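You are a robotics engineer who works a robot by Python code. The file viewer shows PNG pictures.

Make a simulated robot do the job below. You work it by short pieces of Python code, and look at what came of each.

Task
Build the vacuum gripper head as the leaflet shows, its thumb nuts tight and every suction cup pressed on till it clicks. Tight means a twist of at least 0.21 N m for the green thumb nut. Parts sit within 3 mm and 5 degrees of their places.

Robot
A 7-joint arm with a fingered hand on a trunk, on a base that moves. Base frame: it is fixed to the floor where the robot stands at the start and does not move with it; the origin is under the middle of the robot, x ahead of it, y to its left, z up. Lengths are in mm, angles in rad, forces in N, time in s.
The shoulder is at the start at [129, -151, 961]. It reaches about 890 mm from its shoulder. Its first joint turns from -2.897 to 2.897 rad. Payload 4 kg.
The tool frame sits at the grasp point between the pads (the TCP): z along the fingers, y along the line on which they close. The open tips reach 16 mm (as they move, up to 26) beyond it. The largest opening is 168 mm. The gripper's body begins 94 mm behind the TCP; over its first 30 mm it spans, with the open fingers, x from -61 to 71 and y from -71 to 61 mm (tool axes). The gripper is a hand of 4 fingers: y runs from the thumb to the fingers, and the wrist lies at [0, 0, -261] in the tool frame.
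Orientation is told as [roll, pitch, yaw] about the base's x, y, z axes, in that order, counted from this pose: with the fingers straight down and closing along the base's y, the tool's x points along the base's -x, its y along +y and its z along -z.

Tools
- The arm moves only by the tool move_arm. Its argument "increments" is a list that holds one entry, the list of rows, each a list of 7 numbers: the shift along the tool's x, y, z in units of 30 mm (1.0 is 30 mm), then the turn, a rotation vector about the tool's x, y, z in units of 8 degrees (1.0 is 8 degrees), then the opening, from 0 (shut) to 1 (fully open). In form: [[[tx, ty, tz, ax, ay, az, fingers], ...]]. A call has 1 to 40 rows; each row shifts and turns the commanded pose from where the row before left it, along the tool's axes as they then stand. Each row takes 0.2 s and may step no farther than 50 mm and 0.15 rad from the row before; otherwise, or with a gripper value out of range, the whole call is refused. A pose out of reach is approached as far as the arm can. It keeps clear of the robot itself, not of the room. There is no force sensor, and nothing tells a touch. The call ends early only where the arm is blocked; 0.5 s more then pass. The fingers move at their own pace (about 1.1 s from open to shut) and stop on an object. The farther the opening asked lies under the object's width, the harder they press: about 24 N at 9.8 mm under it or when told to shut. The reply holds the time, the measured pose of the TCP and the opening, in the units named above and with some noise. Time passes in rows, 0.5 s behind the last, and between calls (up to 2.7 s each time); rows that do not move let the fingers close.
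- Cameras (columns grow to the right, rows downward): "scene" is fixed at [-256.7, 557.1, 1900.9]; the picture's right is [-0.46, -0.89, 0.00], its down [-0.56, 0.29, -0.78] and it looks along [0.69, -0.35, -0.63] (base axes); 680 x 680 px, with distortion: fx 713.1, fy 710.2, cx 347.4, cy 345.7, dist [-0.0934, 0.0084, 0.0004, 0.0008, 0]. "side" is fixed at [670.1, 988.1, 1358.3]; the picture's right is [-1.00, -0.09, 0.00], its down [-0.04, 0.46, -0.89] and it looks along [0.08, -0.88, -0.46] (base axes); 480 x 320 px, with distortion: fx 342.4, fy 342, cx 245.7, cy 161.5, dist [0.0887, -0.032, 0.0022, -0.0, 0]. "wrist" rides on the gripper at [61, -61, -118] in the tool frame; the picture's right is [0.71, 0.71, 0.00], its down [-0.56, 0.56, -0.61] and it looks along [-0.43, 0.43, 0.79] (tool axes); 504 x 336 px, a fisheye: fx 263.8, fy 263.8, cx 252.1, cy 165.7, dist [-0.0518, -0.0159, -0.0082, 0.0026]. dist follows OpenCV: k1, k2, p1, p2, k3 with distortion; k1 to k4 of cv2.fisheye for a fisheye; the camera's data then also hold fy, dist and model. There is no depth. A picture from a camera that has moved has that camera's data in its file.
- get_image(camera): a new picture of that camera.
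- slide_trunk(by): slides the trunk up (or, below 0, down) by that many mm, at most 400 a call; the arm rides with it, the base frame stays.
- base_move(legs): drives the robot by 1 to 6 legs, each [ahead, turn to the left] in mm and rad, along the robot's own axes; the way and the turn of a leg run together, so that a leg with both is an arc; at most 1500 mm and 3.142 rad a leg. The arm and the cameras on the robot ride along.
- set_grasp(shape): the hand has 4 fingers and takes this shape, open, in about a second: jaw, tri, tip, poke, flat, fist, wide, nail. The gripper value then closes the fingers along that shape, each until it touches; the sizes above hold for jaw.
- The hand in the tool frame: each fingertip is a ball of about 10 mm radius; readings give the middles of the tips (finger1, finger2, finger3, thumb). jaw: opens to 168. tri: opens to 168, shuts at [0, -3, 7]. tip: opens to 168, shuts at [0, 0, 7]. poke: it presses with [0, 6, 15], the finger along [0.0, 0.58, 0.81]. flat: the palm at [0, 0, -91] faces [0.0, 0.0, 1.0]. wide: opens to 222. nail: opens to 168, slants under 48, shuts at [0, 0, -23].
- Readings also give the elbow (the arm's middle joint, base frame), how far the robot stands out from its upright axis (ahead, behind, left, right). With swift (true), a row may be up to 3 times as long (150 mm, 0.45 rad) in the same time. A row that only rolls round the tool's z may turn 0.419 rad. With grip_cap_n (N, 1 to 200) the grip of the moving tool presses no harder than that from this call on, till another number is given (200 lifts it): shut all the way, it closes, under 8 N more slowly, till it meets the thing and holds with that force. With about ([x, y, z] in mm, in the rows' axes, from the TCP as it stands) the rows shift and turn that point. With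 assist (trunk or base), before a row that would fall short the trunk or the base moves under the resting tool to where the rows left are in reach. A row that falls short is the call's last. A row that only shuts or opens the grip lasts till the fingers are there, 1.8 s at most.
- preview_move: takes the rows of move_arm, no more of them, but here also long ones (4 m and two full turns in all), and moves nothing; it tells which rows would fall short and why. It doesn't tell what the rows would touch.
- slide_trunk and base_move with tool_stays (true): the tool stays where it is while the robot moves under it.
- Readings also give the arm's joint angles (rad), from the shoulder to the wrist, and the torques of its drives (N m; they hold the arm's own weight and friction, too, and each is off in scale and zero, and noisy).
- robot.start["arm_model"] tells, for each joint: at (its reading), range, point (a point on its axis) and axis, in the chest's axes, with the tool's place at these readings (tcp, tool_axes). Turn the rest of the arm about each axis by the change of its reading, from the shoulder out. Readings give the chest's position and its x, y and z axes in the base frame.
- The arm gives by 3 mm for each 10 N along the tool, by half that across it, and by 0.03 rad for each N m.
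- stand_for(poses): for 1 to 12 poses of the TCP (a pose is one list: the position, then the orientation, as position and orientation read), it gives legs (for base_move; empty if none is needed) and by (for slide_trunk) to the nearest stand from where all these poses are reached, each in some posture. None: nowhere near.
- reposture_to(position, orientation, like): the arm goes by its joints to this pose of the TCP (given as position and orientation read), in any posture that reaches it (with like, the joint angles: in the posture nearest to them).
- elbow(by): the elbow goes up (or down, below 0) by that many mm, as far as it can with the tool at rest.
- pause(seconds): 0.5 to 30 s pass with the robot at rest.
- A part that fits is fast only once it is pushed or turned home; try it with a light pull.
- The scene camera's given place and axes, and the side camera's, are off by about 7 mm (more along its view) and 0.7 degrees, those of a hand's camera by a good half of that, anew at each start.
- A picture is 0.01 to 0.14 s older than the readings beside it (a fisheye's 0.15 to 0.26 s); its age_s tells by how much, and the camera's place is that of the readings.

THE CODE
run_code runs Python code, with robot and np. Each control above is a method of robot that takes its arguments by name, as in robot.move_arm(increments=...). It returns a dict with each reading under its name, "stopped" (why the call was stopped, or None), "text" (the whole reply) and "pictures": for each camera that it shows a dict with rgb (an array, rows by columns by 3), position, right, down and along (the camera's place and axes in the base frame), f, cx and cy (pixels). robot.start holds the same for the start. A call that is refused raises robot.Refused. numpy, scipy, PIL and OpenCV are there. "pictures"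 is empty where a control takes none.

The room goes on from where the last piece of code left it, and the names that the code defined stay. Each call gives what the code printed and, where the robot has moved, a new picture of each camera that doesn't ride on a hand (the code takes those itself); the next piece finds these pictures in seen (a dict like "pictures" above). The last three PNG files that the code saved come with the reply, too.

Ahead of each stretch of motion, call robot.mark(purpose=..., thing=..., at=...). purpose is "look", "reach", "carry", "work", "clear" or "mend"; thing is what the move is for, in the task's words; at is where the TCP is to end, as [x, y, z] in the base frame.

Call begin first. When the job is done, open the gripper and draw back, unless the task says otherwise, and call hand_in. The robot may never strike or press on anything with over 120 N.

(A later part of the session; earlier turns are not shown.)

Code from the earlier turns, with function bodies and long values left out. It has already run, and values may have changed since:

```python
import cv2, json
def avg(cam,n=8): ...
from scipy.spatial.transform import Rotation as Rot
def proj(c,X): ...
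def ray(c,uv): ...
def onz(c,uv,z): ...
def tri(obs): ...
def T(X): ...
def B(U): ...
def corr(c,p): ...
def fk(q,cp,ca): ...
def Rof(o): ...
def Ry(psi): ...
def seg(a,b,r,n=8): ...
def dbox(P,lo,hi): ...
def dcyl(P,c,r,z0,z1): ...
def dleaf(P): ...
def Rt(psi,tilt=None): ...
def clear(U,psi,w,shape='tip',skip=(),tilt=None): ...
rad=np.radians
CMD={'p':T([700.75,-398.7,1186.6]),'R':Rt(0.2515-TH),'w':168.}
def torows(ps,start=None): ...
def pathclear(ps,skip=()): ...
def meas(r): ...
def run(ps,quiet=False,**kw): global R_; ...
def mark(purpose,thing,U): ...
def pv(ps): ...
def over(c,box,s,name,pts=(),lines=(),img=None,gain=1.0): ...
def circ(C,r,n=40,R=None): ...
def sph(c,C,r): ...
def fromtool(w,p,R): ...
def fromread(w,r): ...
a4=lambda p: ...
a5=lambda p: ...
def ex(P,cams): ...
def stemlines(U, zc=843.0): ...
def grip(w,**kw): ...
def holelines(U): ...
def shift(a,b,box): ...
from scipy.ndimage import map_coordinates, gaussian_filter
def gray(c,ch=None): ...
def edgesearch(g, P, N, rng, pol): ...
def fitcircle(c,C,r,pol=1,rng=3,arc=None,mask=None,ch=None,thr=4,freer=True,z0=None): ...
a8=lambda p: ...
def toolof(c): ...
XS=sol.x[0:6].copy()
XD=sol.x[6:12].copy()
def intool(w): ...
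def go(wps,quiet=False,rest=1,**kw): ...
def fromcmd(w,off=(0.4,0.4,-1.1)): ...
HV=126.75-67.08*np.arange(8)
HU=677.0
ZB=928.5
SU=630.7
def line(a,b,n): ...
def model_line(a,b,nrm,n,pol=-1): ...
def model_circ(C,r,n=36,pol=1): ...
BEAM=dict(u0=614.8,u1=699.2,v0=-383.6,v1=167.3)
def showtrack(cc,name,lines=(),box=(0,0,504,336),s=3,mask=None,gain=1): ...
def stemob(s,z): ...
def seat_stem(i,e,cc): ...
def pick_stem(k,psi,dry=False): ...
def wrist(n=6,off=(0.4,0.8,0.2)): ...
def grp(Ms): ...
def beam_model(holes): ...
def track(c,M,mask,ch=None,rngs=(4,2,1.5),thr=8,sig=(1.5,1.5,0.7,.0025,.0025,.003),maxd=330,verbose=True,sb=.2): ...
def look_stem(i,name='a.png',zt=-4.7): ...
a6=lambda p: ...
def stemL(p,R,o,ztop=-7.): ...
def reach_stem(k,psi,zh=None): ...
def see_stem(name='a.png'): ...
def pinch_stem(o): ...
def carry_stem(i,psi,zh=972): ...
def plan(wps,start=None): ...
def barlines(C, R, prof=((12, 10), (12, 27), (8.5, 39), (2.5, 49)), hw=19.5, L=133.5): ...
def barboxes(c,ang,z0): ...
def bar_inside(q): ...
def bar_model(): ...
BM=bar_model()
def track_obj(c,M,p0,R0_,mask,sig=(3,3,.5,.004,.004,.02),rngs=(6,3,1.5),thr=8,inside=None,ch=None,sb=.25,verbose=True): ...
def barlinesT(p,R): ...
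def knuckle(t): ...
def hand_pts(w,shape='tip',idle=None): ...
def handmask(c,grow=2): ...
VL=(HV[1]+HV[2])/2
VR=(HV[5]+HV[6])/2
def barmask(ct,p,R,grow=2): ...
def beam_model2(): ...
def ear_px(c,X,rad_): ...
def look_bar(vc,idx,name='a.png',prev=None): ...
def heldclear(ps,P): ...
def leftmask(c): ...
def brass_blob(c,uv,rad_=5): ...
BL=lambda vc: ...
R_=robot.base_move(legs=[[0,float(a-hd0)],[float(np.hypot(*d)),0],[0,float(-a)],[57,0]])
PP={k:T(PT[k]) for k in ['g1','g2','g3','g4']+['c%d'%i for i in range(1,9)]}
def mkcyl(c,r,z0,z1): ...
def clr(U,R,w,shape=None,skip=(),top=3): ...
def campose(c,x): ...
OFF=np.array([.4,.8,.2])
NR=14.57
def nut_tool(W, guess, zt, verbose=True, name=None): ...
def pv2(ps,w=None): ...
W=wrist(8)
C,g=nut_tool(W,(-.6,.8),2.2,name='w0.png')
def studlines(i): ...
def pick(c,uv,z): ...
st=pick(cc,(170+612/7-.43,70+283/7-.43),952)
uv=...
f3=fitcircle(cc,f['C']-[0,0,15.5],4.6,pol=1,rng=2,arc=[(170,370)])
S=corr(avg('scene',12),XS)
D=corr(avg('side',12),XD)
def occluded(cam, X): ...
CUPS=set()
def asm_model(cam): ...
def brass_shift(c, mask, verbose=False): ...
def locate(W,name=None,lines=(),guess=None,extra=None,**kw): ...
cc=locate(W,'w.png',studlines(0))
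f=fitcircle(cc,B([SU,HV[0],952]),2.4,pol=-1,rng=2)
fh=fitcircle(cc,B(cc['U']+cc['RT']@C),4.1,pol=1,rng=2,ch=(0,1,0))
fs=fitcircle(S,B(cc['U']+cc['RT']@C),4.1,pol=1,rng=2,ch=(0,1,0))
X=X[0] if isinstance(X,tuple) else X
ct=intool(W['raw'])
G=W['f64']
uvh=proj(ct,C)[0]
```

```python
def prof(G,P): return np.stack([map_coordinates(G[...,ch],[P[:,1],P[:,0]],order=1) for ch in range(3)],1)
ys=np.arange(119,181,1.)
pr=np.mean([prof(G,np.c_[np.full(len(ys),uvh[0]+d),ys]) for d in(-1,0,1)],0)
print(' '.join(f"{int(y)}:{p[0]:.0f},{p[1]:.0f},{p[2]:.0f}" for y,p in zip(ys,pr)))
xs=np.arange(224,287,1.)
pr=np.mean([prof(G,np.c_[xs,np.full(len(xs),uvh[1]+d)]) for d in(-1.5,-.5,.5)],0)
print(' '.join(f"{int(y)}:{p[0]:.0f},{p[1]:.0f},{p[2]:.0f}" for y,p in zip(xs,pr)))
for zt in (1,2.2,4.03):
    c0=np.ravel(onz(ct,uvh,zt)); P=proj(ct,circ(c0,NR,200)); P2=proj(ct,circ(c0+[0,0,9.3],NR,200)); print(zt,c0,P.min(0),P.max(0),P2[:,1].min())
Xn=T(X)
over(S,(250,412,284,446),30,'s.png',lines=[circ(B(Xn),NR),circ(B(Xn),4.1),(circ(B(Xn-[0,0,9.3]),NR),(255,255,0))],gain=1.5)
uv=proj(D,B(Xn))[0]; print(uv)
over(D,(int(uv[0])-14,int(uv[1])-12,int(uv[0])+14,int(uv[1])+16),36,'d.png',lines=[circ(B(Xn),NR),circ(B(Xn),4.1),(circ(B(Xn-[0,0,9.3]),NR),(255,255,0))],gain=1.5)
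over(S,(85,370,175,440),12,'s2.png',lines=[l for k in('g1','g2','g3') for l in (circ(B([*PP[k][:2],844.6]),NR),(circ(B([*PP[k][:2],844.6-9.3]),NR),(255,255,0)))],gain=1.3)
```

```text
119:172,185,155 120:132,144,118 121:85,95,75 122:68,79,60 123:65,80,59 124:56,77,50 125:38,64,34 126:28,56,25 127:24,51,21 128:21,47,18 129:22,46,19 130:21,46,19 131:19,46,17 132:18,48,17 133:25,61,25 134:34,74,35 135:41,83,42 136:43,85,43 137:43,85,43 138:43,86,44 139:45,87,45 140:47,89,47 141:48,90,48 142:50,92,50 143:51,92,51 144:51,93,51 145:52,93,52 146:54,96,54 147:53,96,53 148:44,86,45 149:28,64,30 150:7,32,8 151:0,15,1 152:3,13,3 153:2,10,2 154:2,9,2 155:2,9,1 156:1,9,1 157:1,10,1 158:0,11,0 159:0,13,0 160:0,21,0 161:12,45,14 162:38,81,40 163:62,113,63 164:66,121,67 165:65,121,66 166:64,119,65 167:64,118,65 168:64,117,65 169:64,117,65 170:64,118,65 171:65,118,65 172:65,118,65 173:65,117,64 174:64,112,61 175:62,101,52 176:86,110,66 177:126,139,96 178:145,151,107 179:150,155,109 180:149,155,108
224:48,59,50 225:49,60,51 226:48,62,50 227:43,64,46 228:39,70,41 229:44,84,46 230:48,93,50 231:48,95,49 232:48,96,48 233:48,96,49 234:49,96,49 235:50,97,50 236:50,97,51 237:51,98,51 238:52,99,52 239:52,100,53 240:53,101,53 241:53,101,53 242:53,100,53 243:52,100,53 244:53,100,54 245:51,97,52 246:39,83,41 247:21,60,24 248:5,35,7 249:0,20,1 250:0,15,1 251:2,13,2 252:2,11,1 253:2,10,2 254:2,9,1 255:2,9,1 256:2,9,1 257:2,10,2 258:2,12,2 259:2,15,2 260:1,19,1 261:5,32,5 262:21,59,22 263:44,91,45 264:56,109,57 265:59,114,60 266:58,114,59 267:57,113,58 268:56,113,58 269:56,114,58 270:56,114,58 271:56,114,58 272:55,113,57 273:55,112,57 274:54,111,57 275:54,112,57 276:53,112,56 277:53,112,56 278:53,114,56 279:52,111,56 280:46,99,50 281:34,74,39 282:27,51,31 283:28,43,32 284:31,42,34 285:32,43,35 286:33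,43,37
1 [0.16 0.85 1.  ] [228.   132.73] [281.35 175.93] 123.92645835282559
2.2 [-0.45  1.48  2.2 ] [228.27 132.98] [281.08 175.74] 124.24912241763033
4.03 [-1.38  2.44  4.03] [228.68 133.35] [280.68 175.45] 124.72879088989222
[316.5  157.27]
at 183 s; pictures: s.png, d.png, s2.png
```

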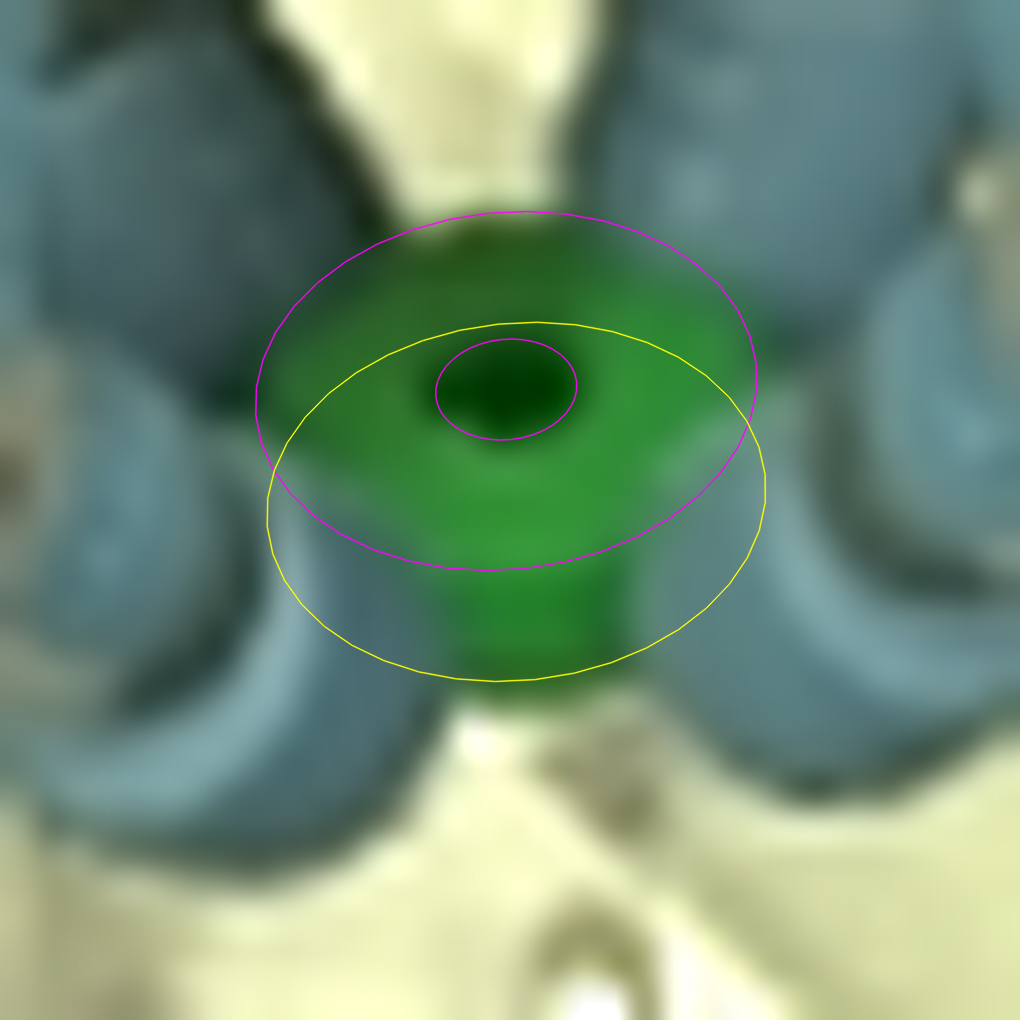

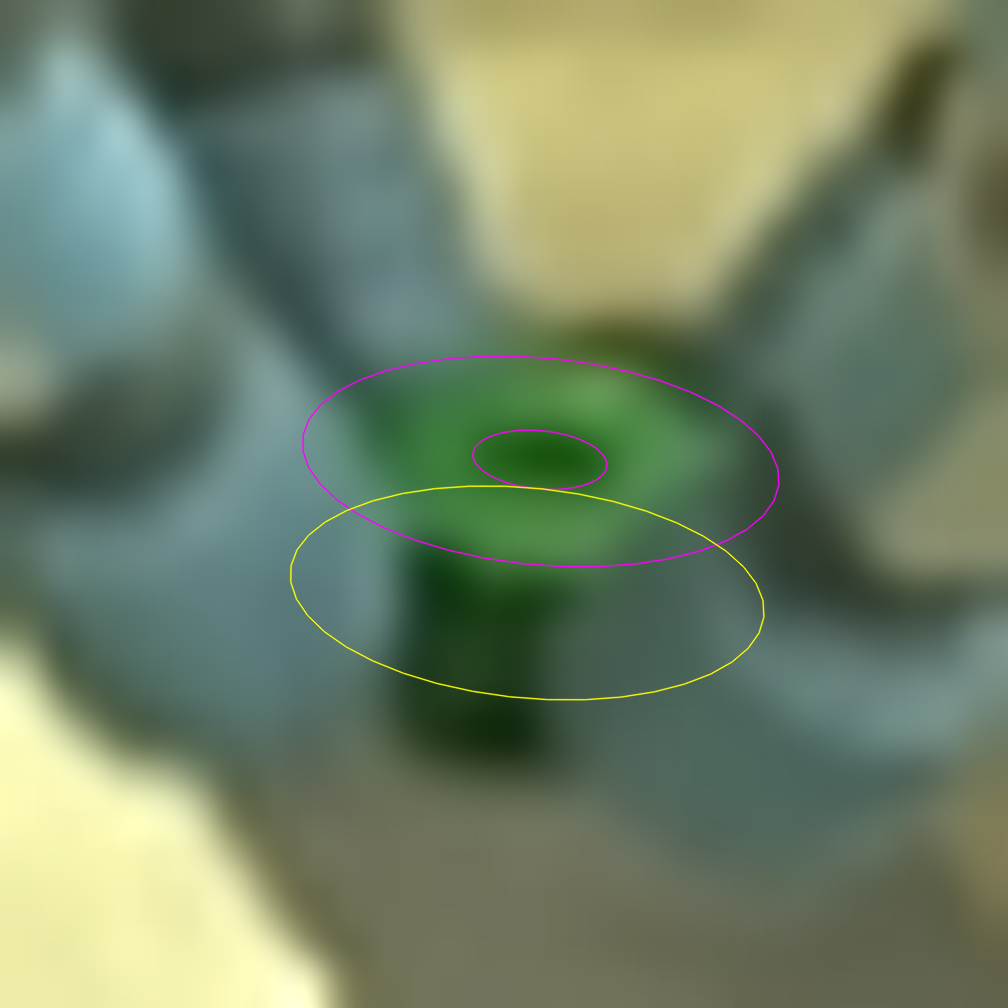

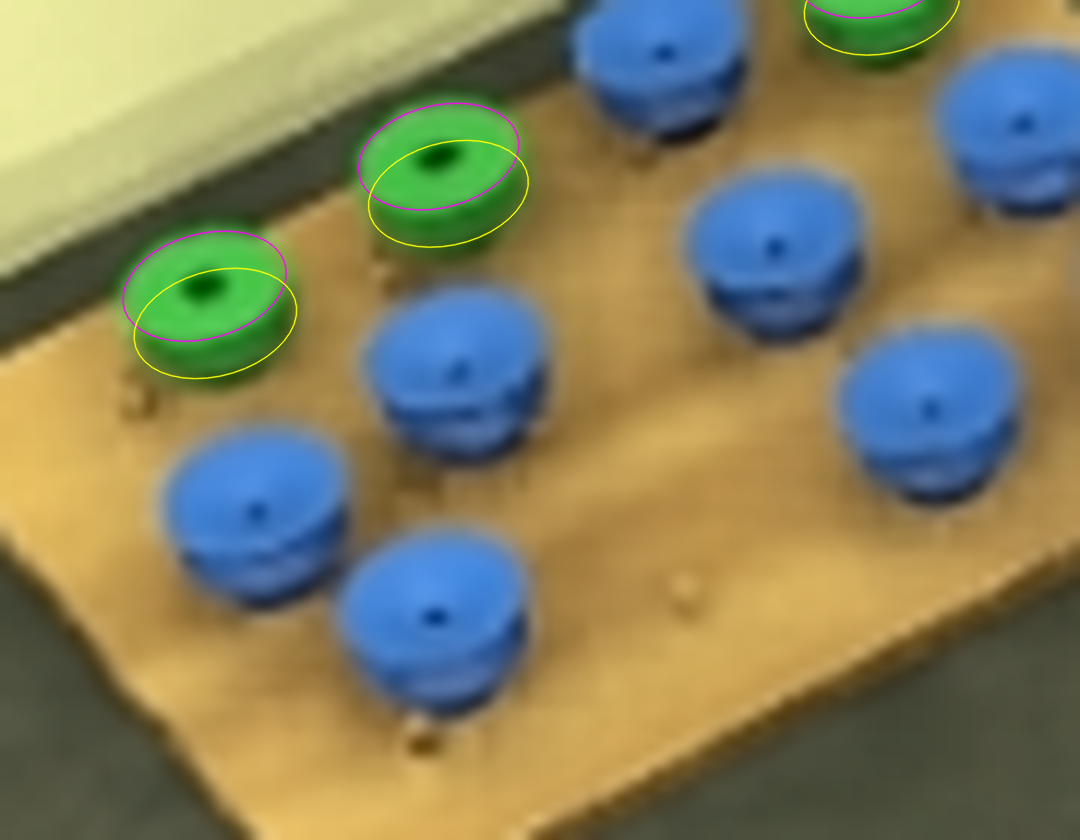

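```python
d=cc['U']-CMD['p']-OFF; CMD['p']=CMD['p']+d
NT=np.array([-1.1,2.2,3.5]); NH=18.6
def nutbot(cc): return cc['U']+cc['RT']@(NT+[0,0,NH])
e=np.array([SU+.2,HV[0]-.1,955])-nutbot(cc); print(e)
p=CMD['p']+e
go([dict(p=[p[0],p[1],p[2]+12],b=8,v=20),dict(p=p,v=10)])
W=wrist(8); C,g=nut_tool(W,NT[:2],NT[2])
cc=locate(W,'w.png',studlines(0)); print('nut bottom - stud',nutbot(cc)-[SU,HV[0],952])
S=corr(avg('scene',12),XS); D=corr(avg('side',12),XD)
Xn=cc['U']+cc['RT']@NT; ln=[circ(B(Xn),NR),circ(B(Xn),4.1),(circ(B(Xn-[0,0,9.3]),NR),(255,255,0))]+studlines(0)
over(S,(245,420,295,465),20,'s.png',lines=ln,gain=1.3)
over(D,(295,150,340,195),22,'d.png',lines=ln,gain=1.3)
```

```text
[  1.28  -3.25 -30.19]
t=183.6 rows=4 cmd=[632.89 125.45 976.9 ] err=[-2.19 -1.48  0.7 ] rot=[-4.83 -1.28 -6.3 ] w=23.8 tips=[[19.7, 0.3, 5.4], [-0.1, 21.7, 6.3], [-21.0, -0.3, 6.4], [0.0, -20.1, 5.0]] q=[1.361, -1.953, -0.021, 2.175, 0.01, 0.988, -2.81] tq=[-0.81, -0.12, -8.04, -6.8, 0.1, 0.04, 0.03] trunk=4.0
hole [-1.15  2.13  3.5 ] 4.3 72 rim None
track n 172 med 0.06 vis-cmd [ 0.42 -0.69  0.29] rot [-5.63 -0.29 -4.48] sd [0.14 0.1  0.32] bias [-0.05  0.01  0.01  0.  ]
nut bottom - stud [ 0.21 -1.61  3.09]
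at 184 s; pictures: scene, side, w.png, s.png, d.png
```

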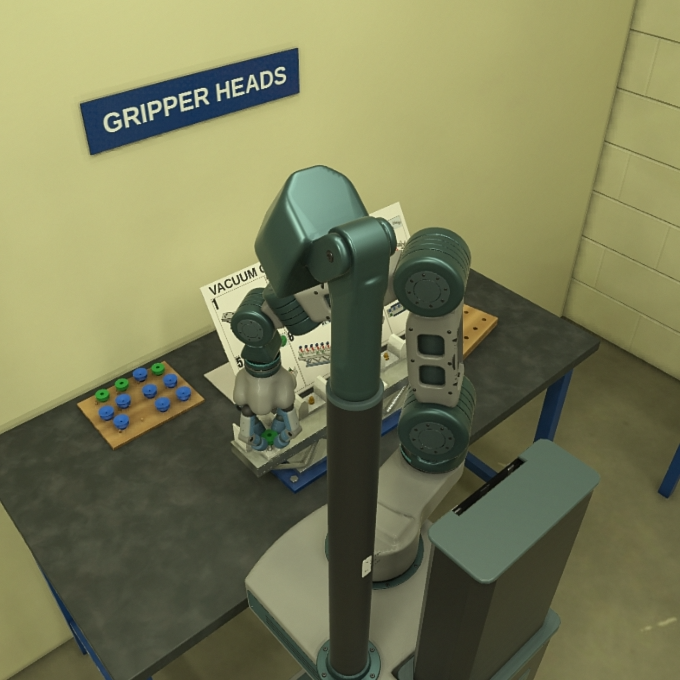

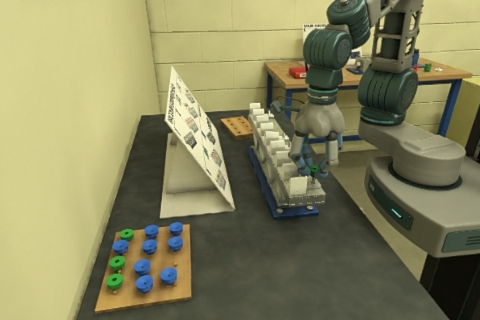

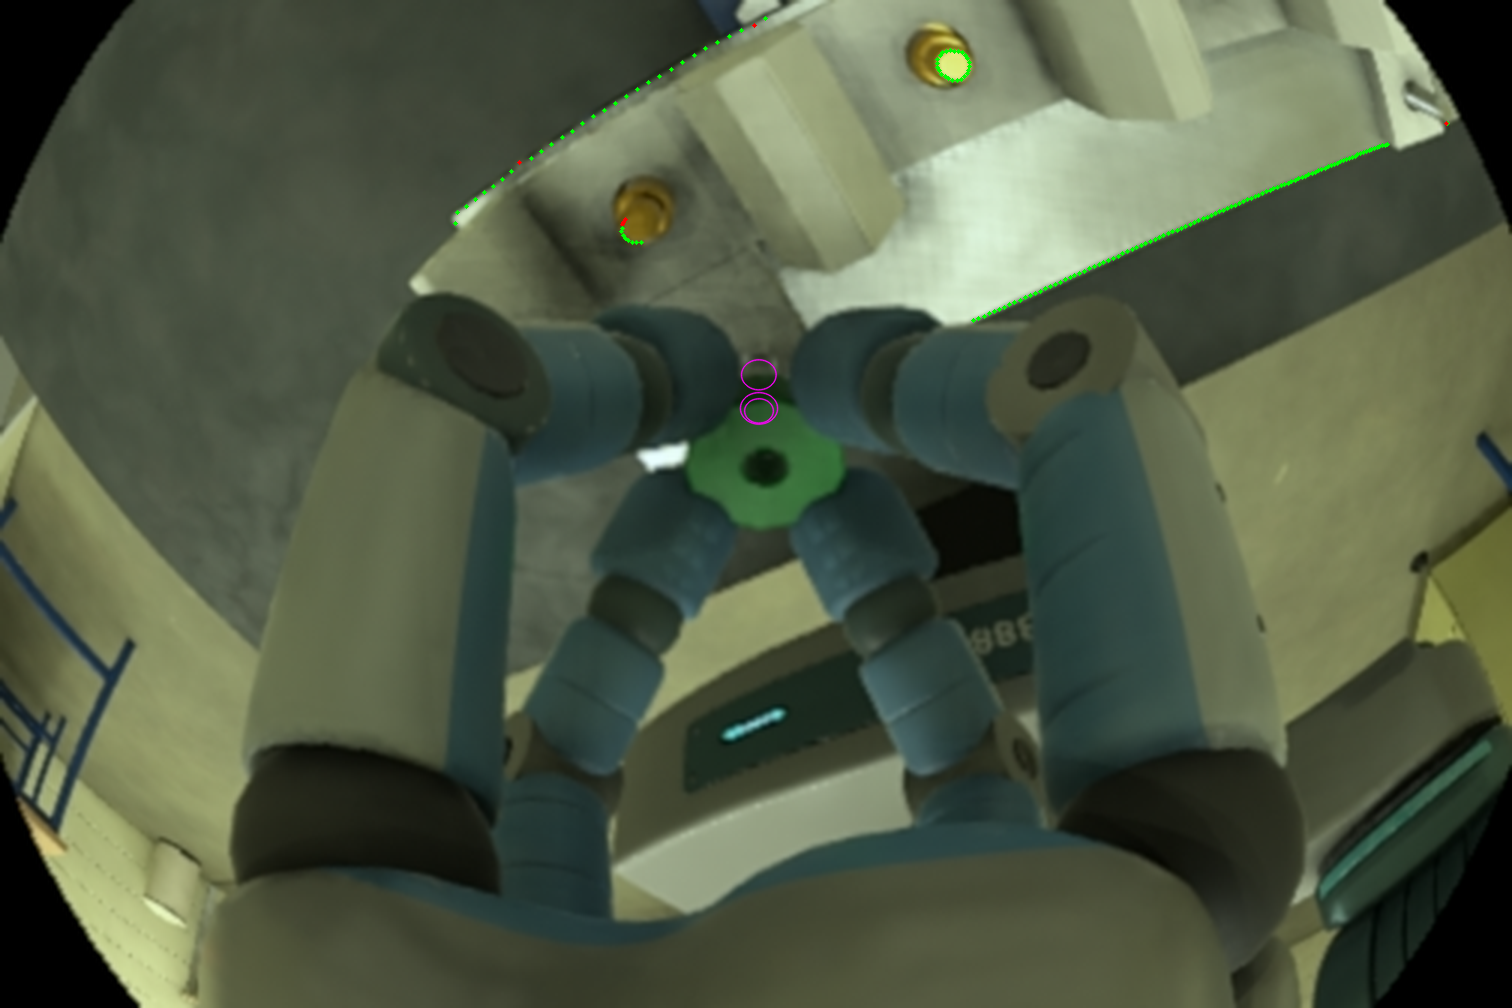

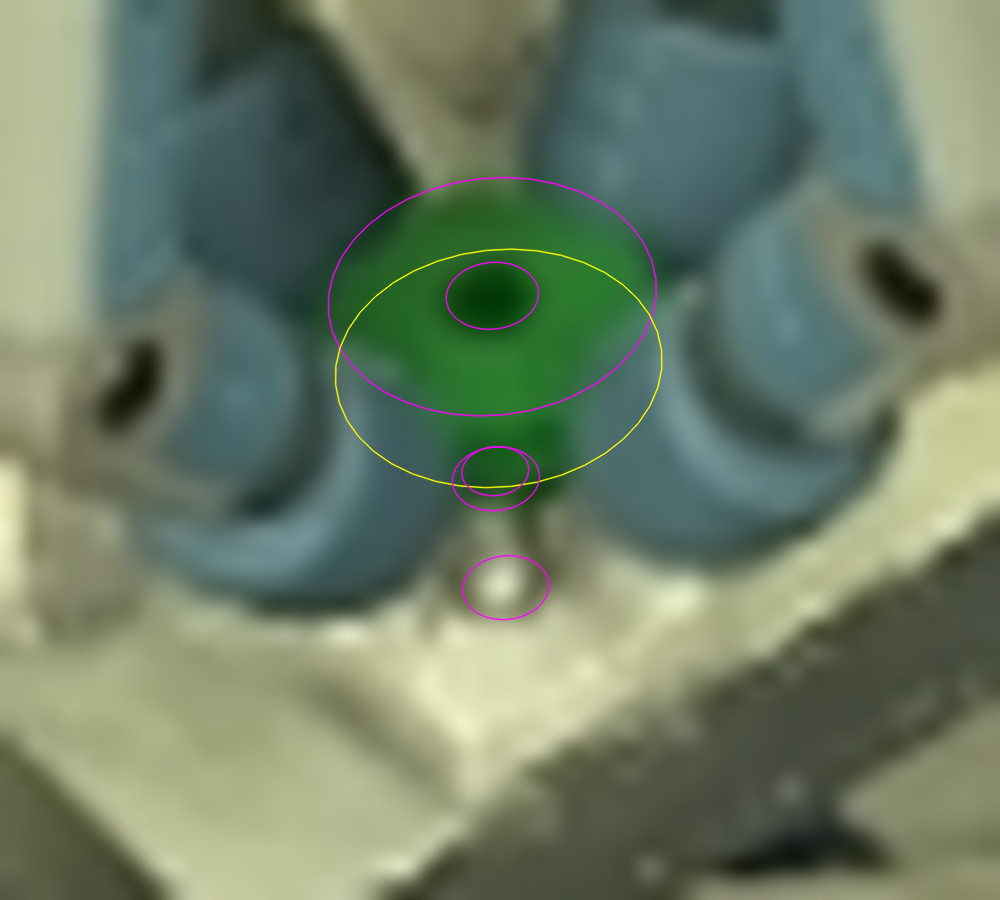

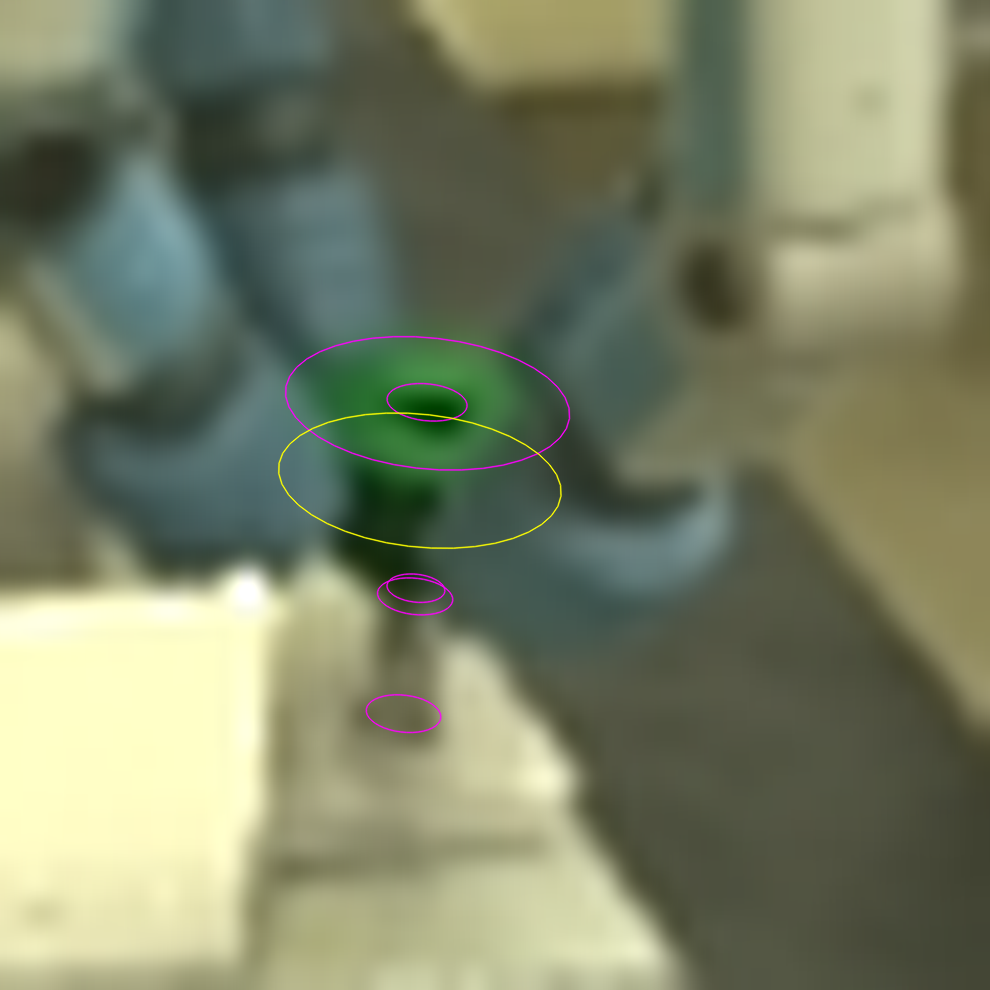

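```python
def state(name=None,guess=None,zt=None,i=0):
    global W,cc,C
    W=wrist(8); C,g=nut_tool(W,NT[:2] if guess is None else guess,NT[2] if zt is None else zt,verbose=False)
    cc=locate(W,name,studlines(i))
    # nut top: where the ray through its hole meets the stud's axis
    uv=proj(intool(W['raw']),C)[0]; o=T(cc['position']); r=T(np.ravel(ray(cc,uv))); s=((np.array([SU,HV[i]])-o[:2])@r[:2])/(r[:2]@r[:2]); P=o+s*r
    print('U',cc['U'],'nut in tool',C,'nut top on axis',P-[SU,HV[i],0],'bottom by hand',nutbot(cc)-[SU,HV[i],952])
    return P
p=CMD['p']+[0,1.7,0]
go([dict(p=p-[0,0,1.5],v=3),dict(p=p-[0,0,7],v=3)])
state('w.png')
```

```text
t=184.5 rows=4 cmd=[632.89 127.15 969.9 ] err=[-1.39 -0.09 -0.4 ] rot=[-5.09 -0.31 -6.3 ] w=23.9 tips=[[19.7, 0.3, 5.4], [-0.1, 21.7, 6.3], [-21.0, -0.3, 6.4], [0.0, -20.1, 5.0]] q=[1.354, -1.955, -0.007, 2.185, 0.01, 0.965, -2.801] tq=[-0.07, -0.13, -7.83, -6.25, -0.15, -0.24, -0.02] trunk=4.0
track n 151 med 0.06 vis-cmd [ 0.43 -0.73  1.09] rot [-5.86  0.21 -4.79] sd [0.16 0.14 0.51] bias [-0.29 -0.19 -0.02  0.  ]
U [633.33 126.42 970.99] nut in tool [-1.06  1.95  3.5 ] nut top on axis [  0.19   0.34 967.05] bottom by hand [ 0.21  0.04 -3.11]
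at 185 s; pictures: scene, side, w.png
```

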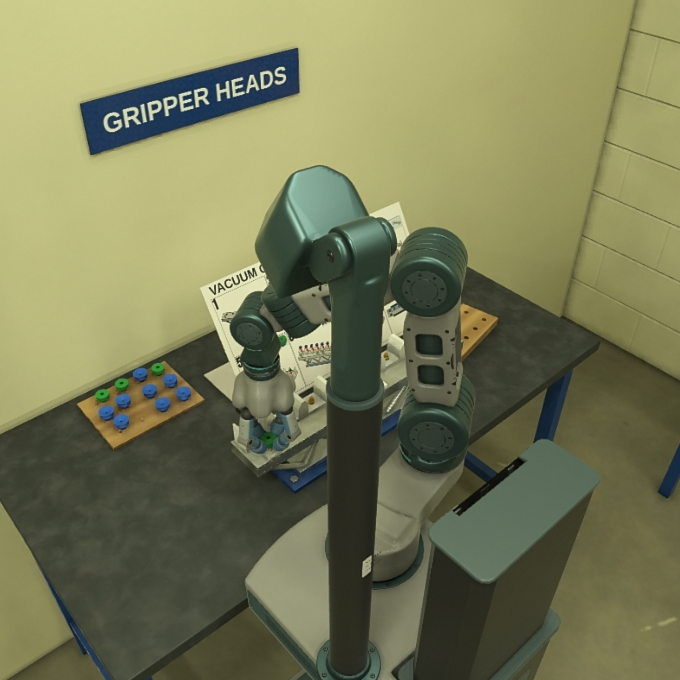

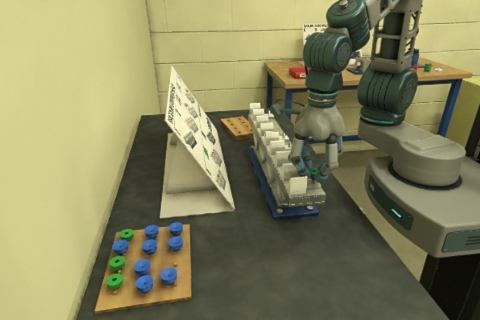

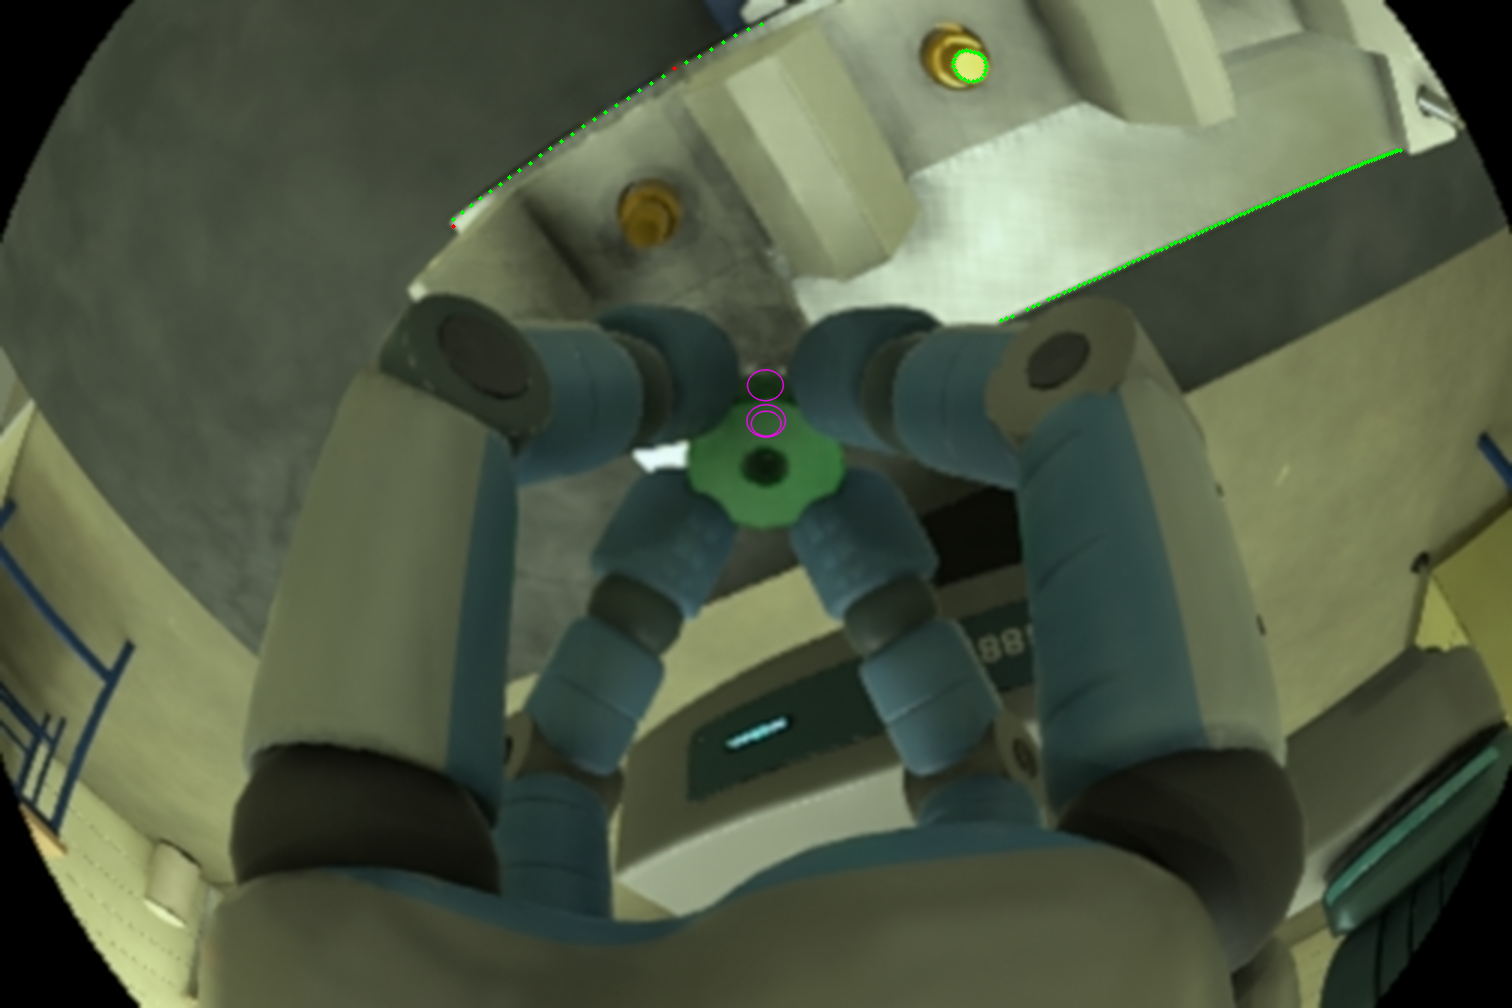

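```python
def spin(ang,dz=0,about=(0,0),w=None,om=.148,start=None):
    # poses turning clockwise (seen from above) by ang about a tool-frame point, sinking by dz
    s=start or CMD; n=max(1,int(np.ceil(abs(ang)/om-1e-6))); a=np.array([about[0],about[1],0.]); c=s['p']+s['R']@a; out=[]
    for k in range(1,n+1):
        R=s['R']@Rot.from_rotvec([0,0,ang*k/n]).as_matrix()
        out.append(dict(p=c-R@a-[0,0,dz*k/n],R=R,w=s['w'] if w is None else w))
    return out
def psi(R=None):
    R=CMD['R'] if R is None else R; return np.degrees(np.arctan2(-R[0,1],R[1,1]))
mark('work','green thumb nut',[SU,HV[0],966])
ps=[dict(p=CMD['p']-[0,0,1.5],R=CMD['R'],w=0)]; ps+=spin(rad(90),dz=1.0,about=(-1.0,1.9),start=ps[-1]); ps+=[dict(ps[-1])]
print(psi(ps[-1]['R']))
run(ps); state('w.png')
```

```text
15.000000000000012
t=187.3 rows=13 cmd=[630.32 125.53 967.4 ] err=[-3.21  1.33  0.6 ] rot=[-0.65 -5.35 -4.5 ] w=23.7 tips=[[19.7, 0.3, 5.4], [-0.1, 21.7, 6.3], [-21.0, -0.3, 6.4], [0.2, -20.1, 6.6]] q=[1.503, -2.066, 0.059, 2.114, 0.007, 0.965, -1.265] tq=[0.05, -0.69, -8.4, -4.83, -0.51, 0.79, 0.01] trunk=4.0
numpy/_core/fromnumeric.py:3860: RuntimeWarning: Mean of empty slice.
  return _methods._mean(a, axis=axis, dtype=dtype,
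numpy/_core/_methods.py:144: RuntimeWarning: invalid value encountered in scalar divide
  ret = ret.dtype.type(ret / rcount)
track n 0 med nan vis-cmd [6.4 1.8 0.2] rot [-3. -0.  3.] sd [1.5 1.5 0.7] bias [0. 0. 0. 0.]
U [636.72 127.33 967.6 ] nut in tool [-0.93  1.87  3.5 ] nut top on axis [  3.79  -2.11 971.59] bottom by hand [ 6.51  2.93 -6.5 ]
at 187 s; pictures: scene, side, w.png
```

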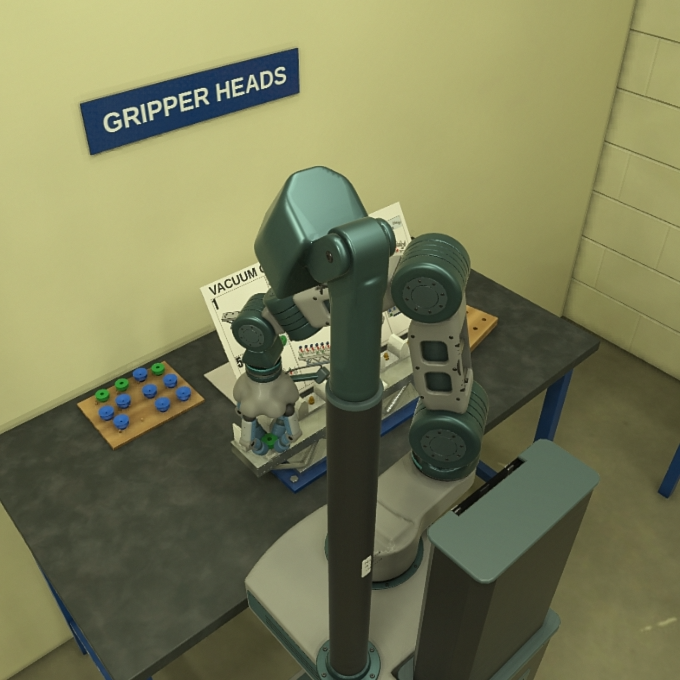

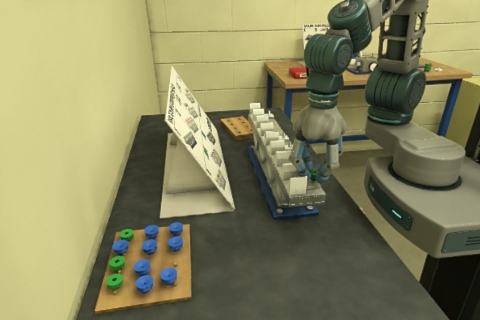

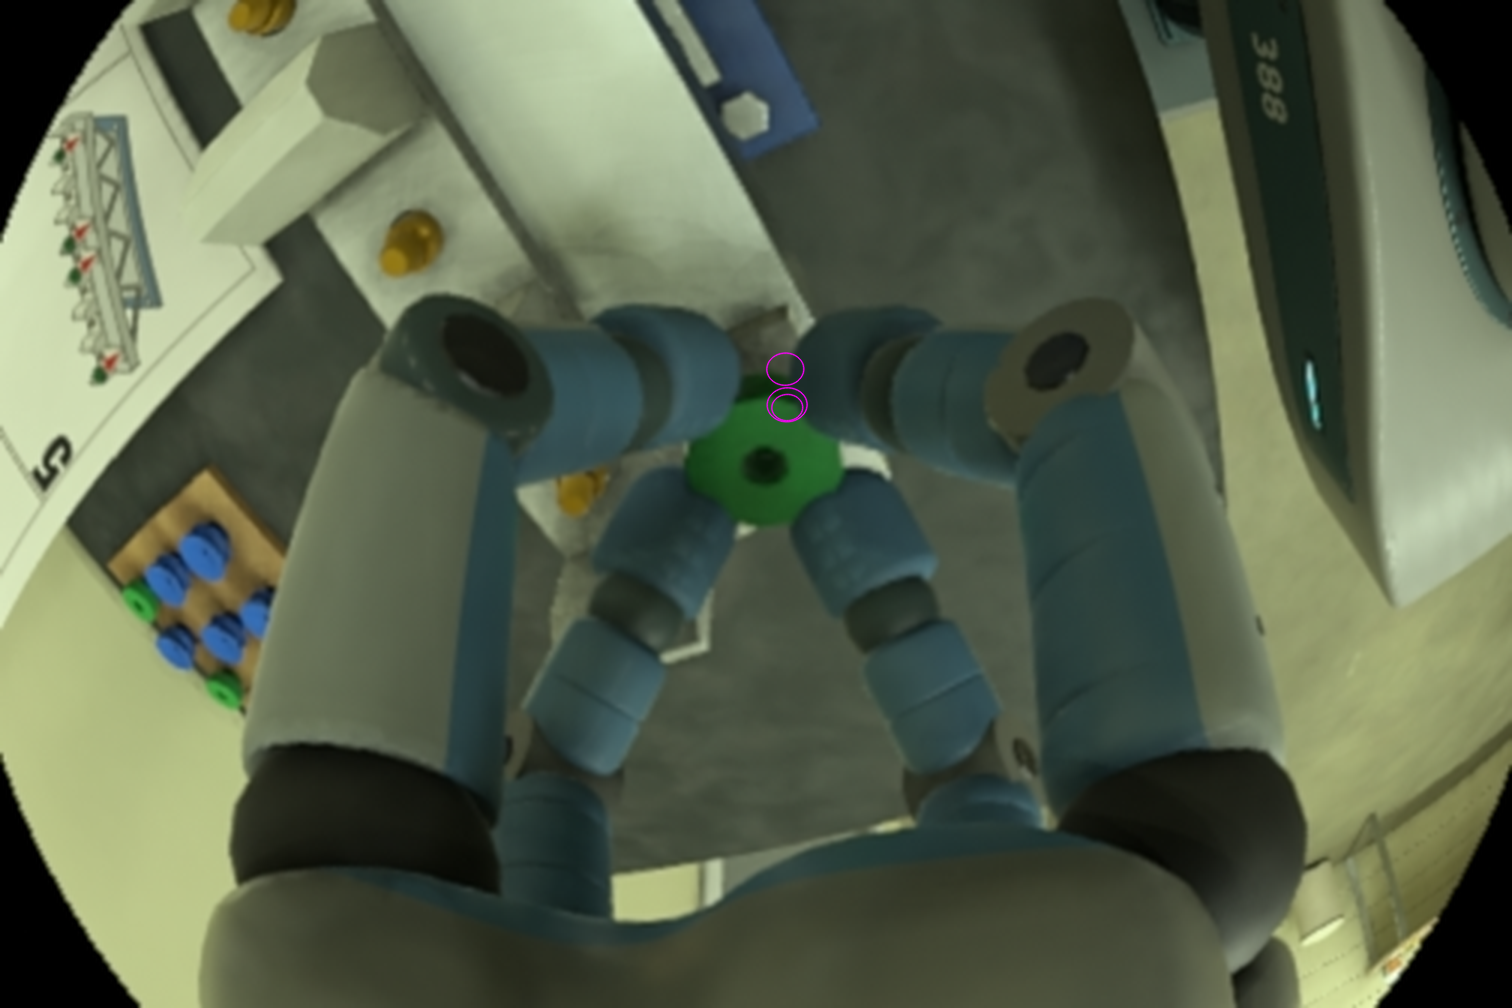

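```python
def locate(W,name=None,lines=(),guess=None,extra=None,coarse=False,**kw):
    mk=handmask(W)
    if extra is not None: mk=mk|extra
    c=campose(W,np.r_[np.zeros(3) if guess is None else guess,0,0,0])
    if coarse: d=brass_shift(c,mk,True); c=campose(c,np.r_[d,0,0,0])
    cc=track(c,asm_model(c),mk,rngs=(4,2,1.5),**kw)
    if name: showtrack(cc,name,lines=lines)
    return cc
state('w.png')
S=corr(avg('scene',12),XS)
def nut_scene(i,z0):
    S=corr(avg('scene',12),XS); fs=fitcircle(S,B([SU,HV[i],z0]),4.1,pol=1,rng=2,ch=(0,1,0)); o=T(S['position']); r=T(np.ravel(ray(S,fs['uv']))); s=((np.array([SU,HV[i]])-o[:2])@r[:2])/(r[:2]@r[:2]); return o+s*r-[SU,HV[i],0]
print('scene',nut_scene(0,966))
```

```text
track n 28 med 0.42 vis-cmd [0.47 1.81 0.1 ] rot [-2.85  0.1   3.95] sd [0.32 0.77 0.58] bias [-0.01  0.    0.    0.  ]
U [630.8  127.34 967.5 ] nut in tool [-0.95  1.86  3.5 ] nut top on axis [ -0.71   0.39 967.53] bottom by hand [ 0.58  2.94 -6.61]
scene [ -0.19  -0.29 963.75]
at 187 s; pictures: w.png
```

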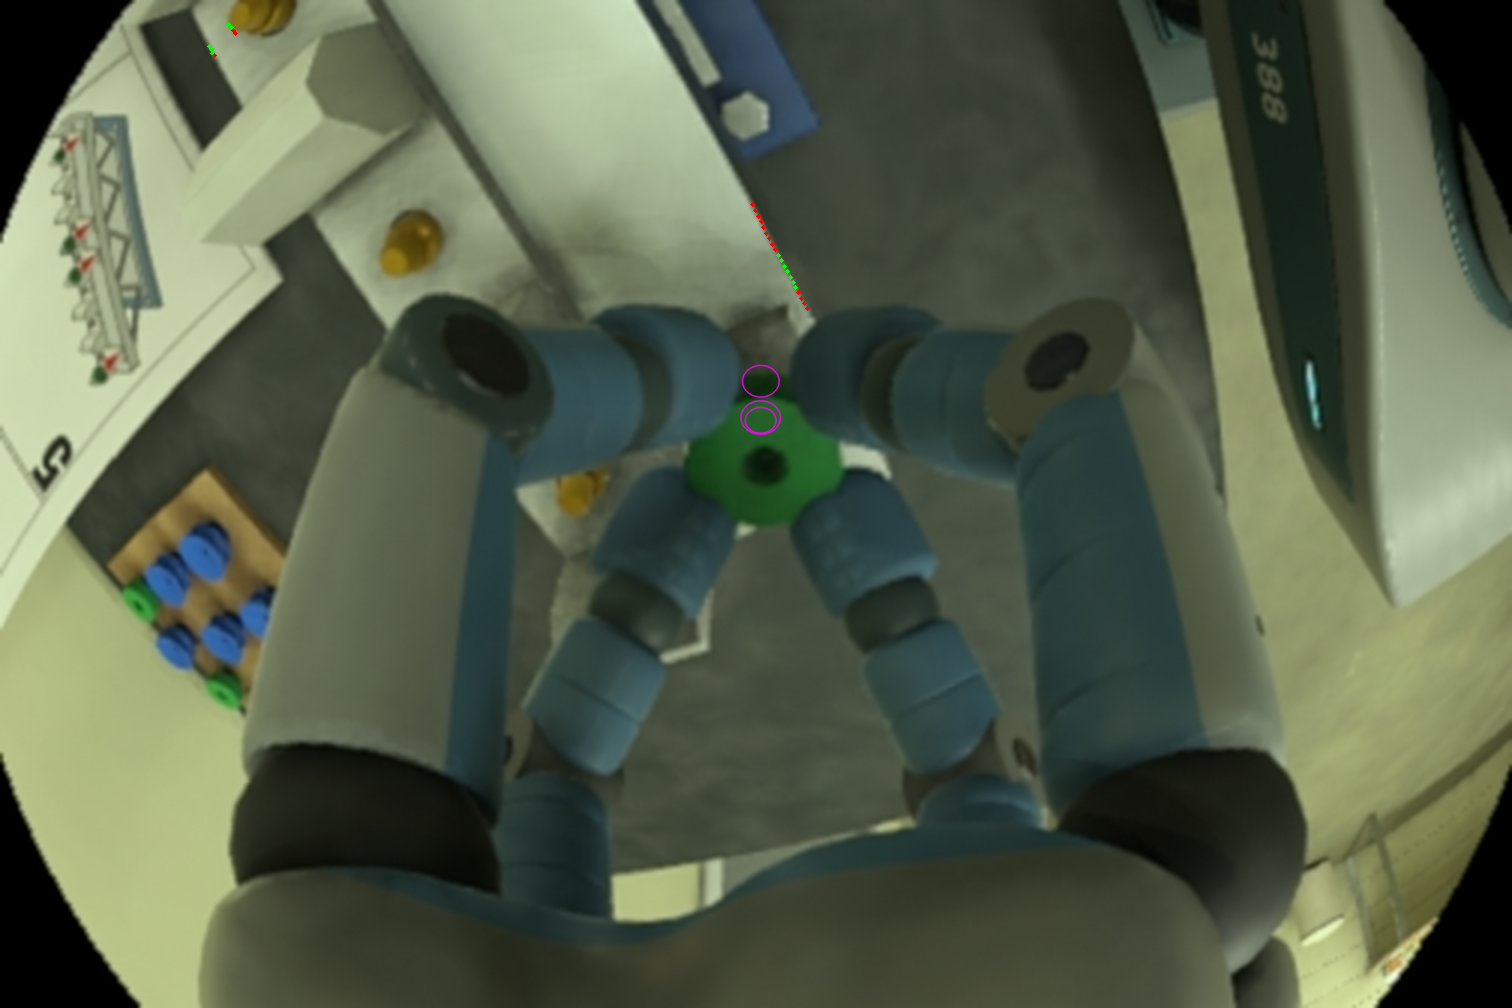

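```python
def asm_lines():
    b=BEAM; L=[B(line((b['u0'],b['v0'],ZB),(b['u0'],b['v1'],ZB),200)),B(line((b['u0'],b['v1'],ZB),(b['u1'],b['v1'],ZB),20))]
    L+=[circ(B([HU,HV[i],949.8]),3.0) for i in range(8)]
    for vc in(VL,VR):
        for x in(-19.5,19.5): L.append(B(line((HU+x,vc-133.5,936.5),(HU+x,vc+133.5,936.5),60)))
        for y0 in(-134.1,-67.05,0,67.05,134.1):
            for s in(1,-1): L.append(B(line((HU-19.5,vc+np.clip(y0+s*3.5,-133.5,133.5),973),(HU+19.5,vc+np.clip(y0+s*3.5,-133.5,133.5),973),8)))
    return L
def vis(c,L):
    out=[]
    for l in L:
        ok=((l-c['position'])@c['along']>15)&(np.linalg.norm(l-c['position'],axis=1)<350)
        if ok.sum()>1: out.append(l[ok])
    return out
over(W,(0,0,504,336),3,'w.png',lines=vis(W,asm_lines())+studlines(0))
print(W['raw'].get('age_s'),meas(R_))
D=corr(avg('side',12),XD)
over(S,(225,400,325,480),12,'s.png',lines=asm_lines())
over(D,(265,120,345,220),10,'d.png',lines=asm_lines())
```

```text
0.206 (array([627.11, 126.86, 968.  ]), array([[-0.97, -0.25,  0.01],
       [-0.25,  0.97, -0.  ],
       [-0.  , -0.  , -1.  ]]))
at 187 s; pictures: w.png, s.png, d.png
```

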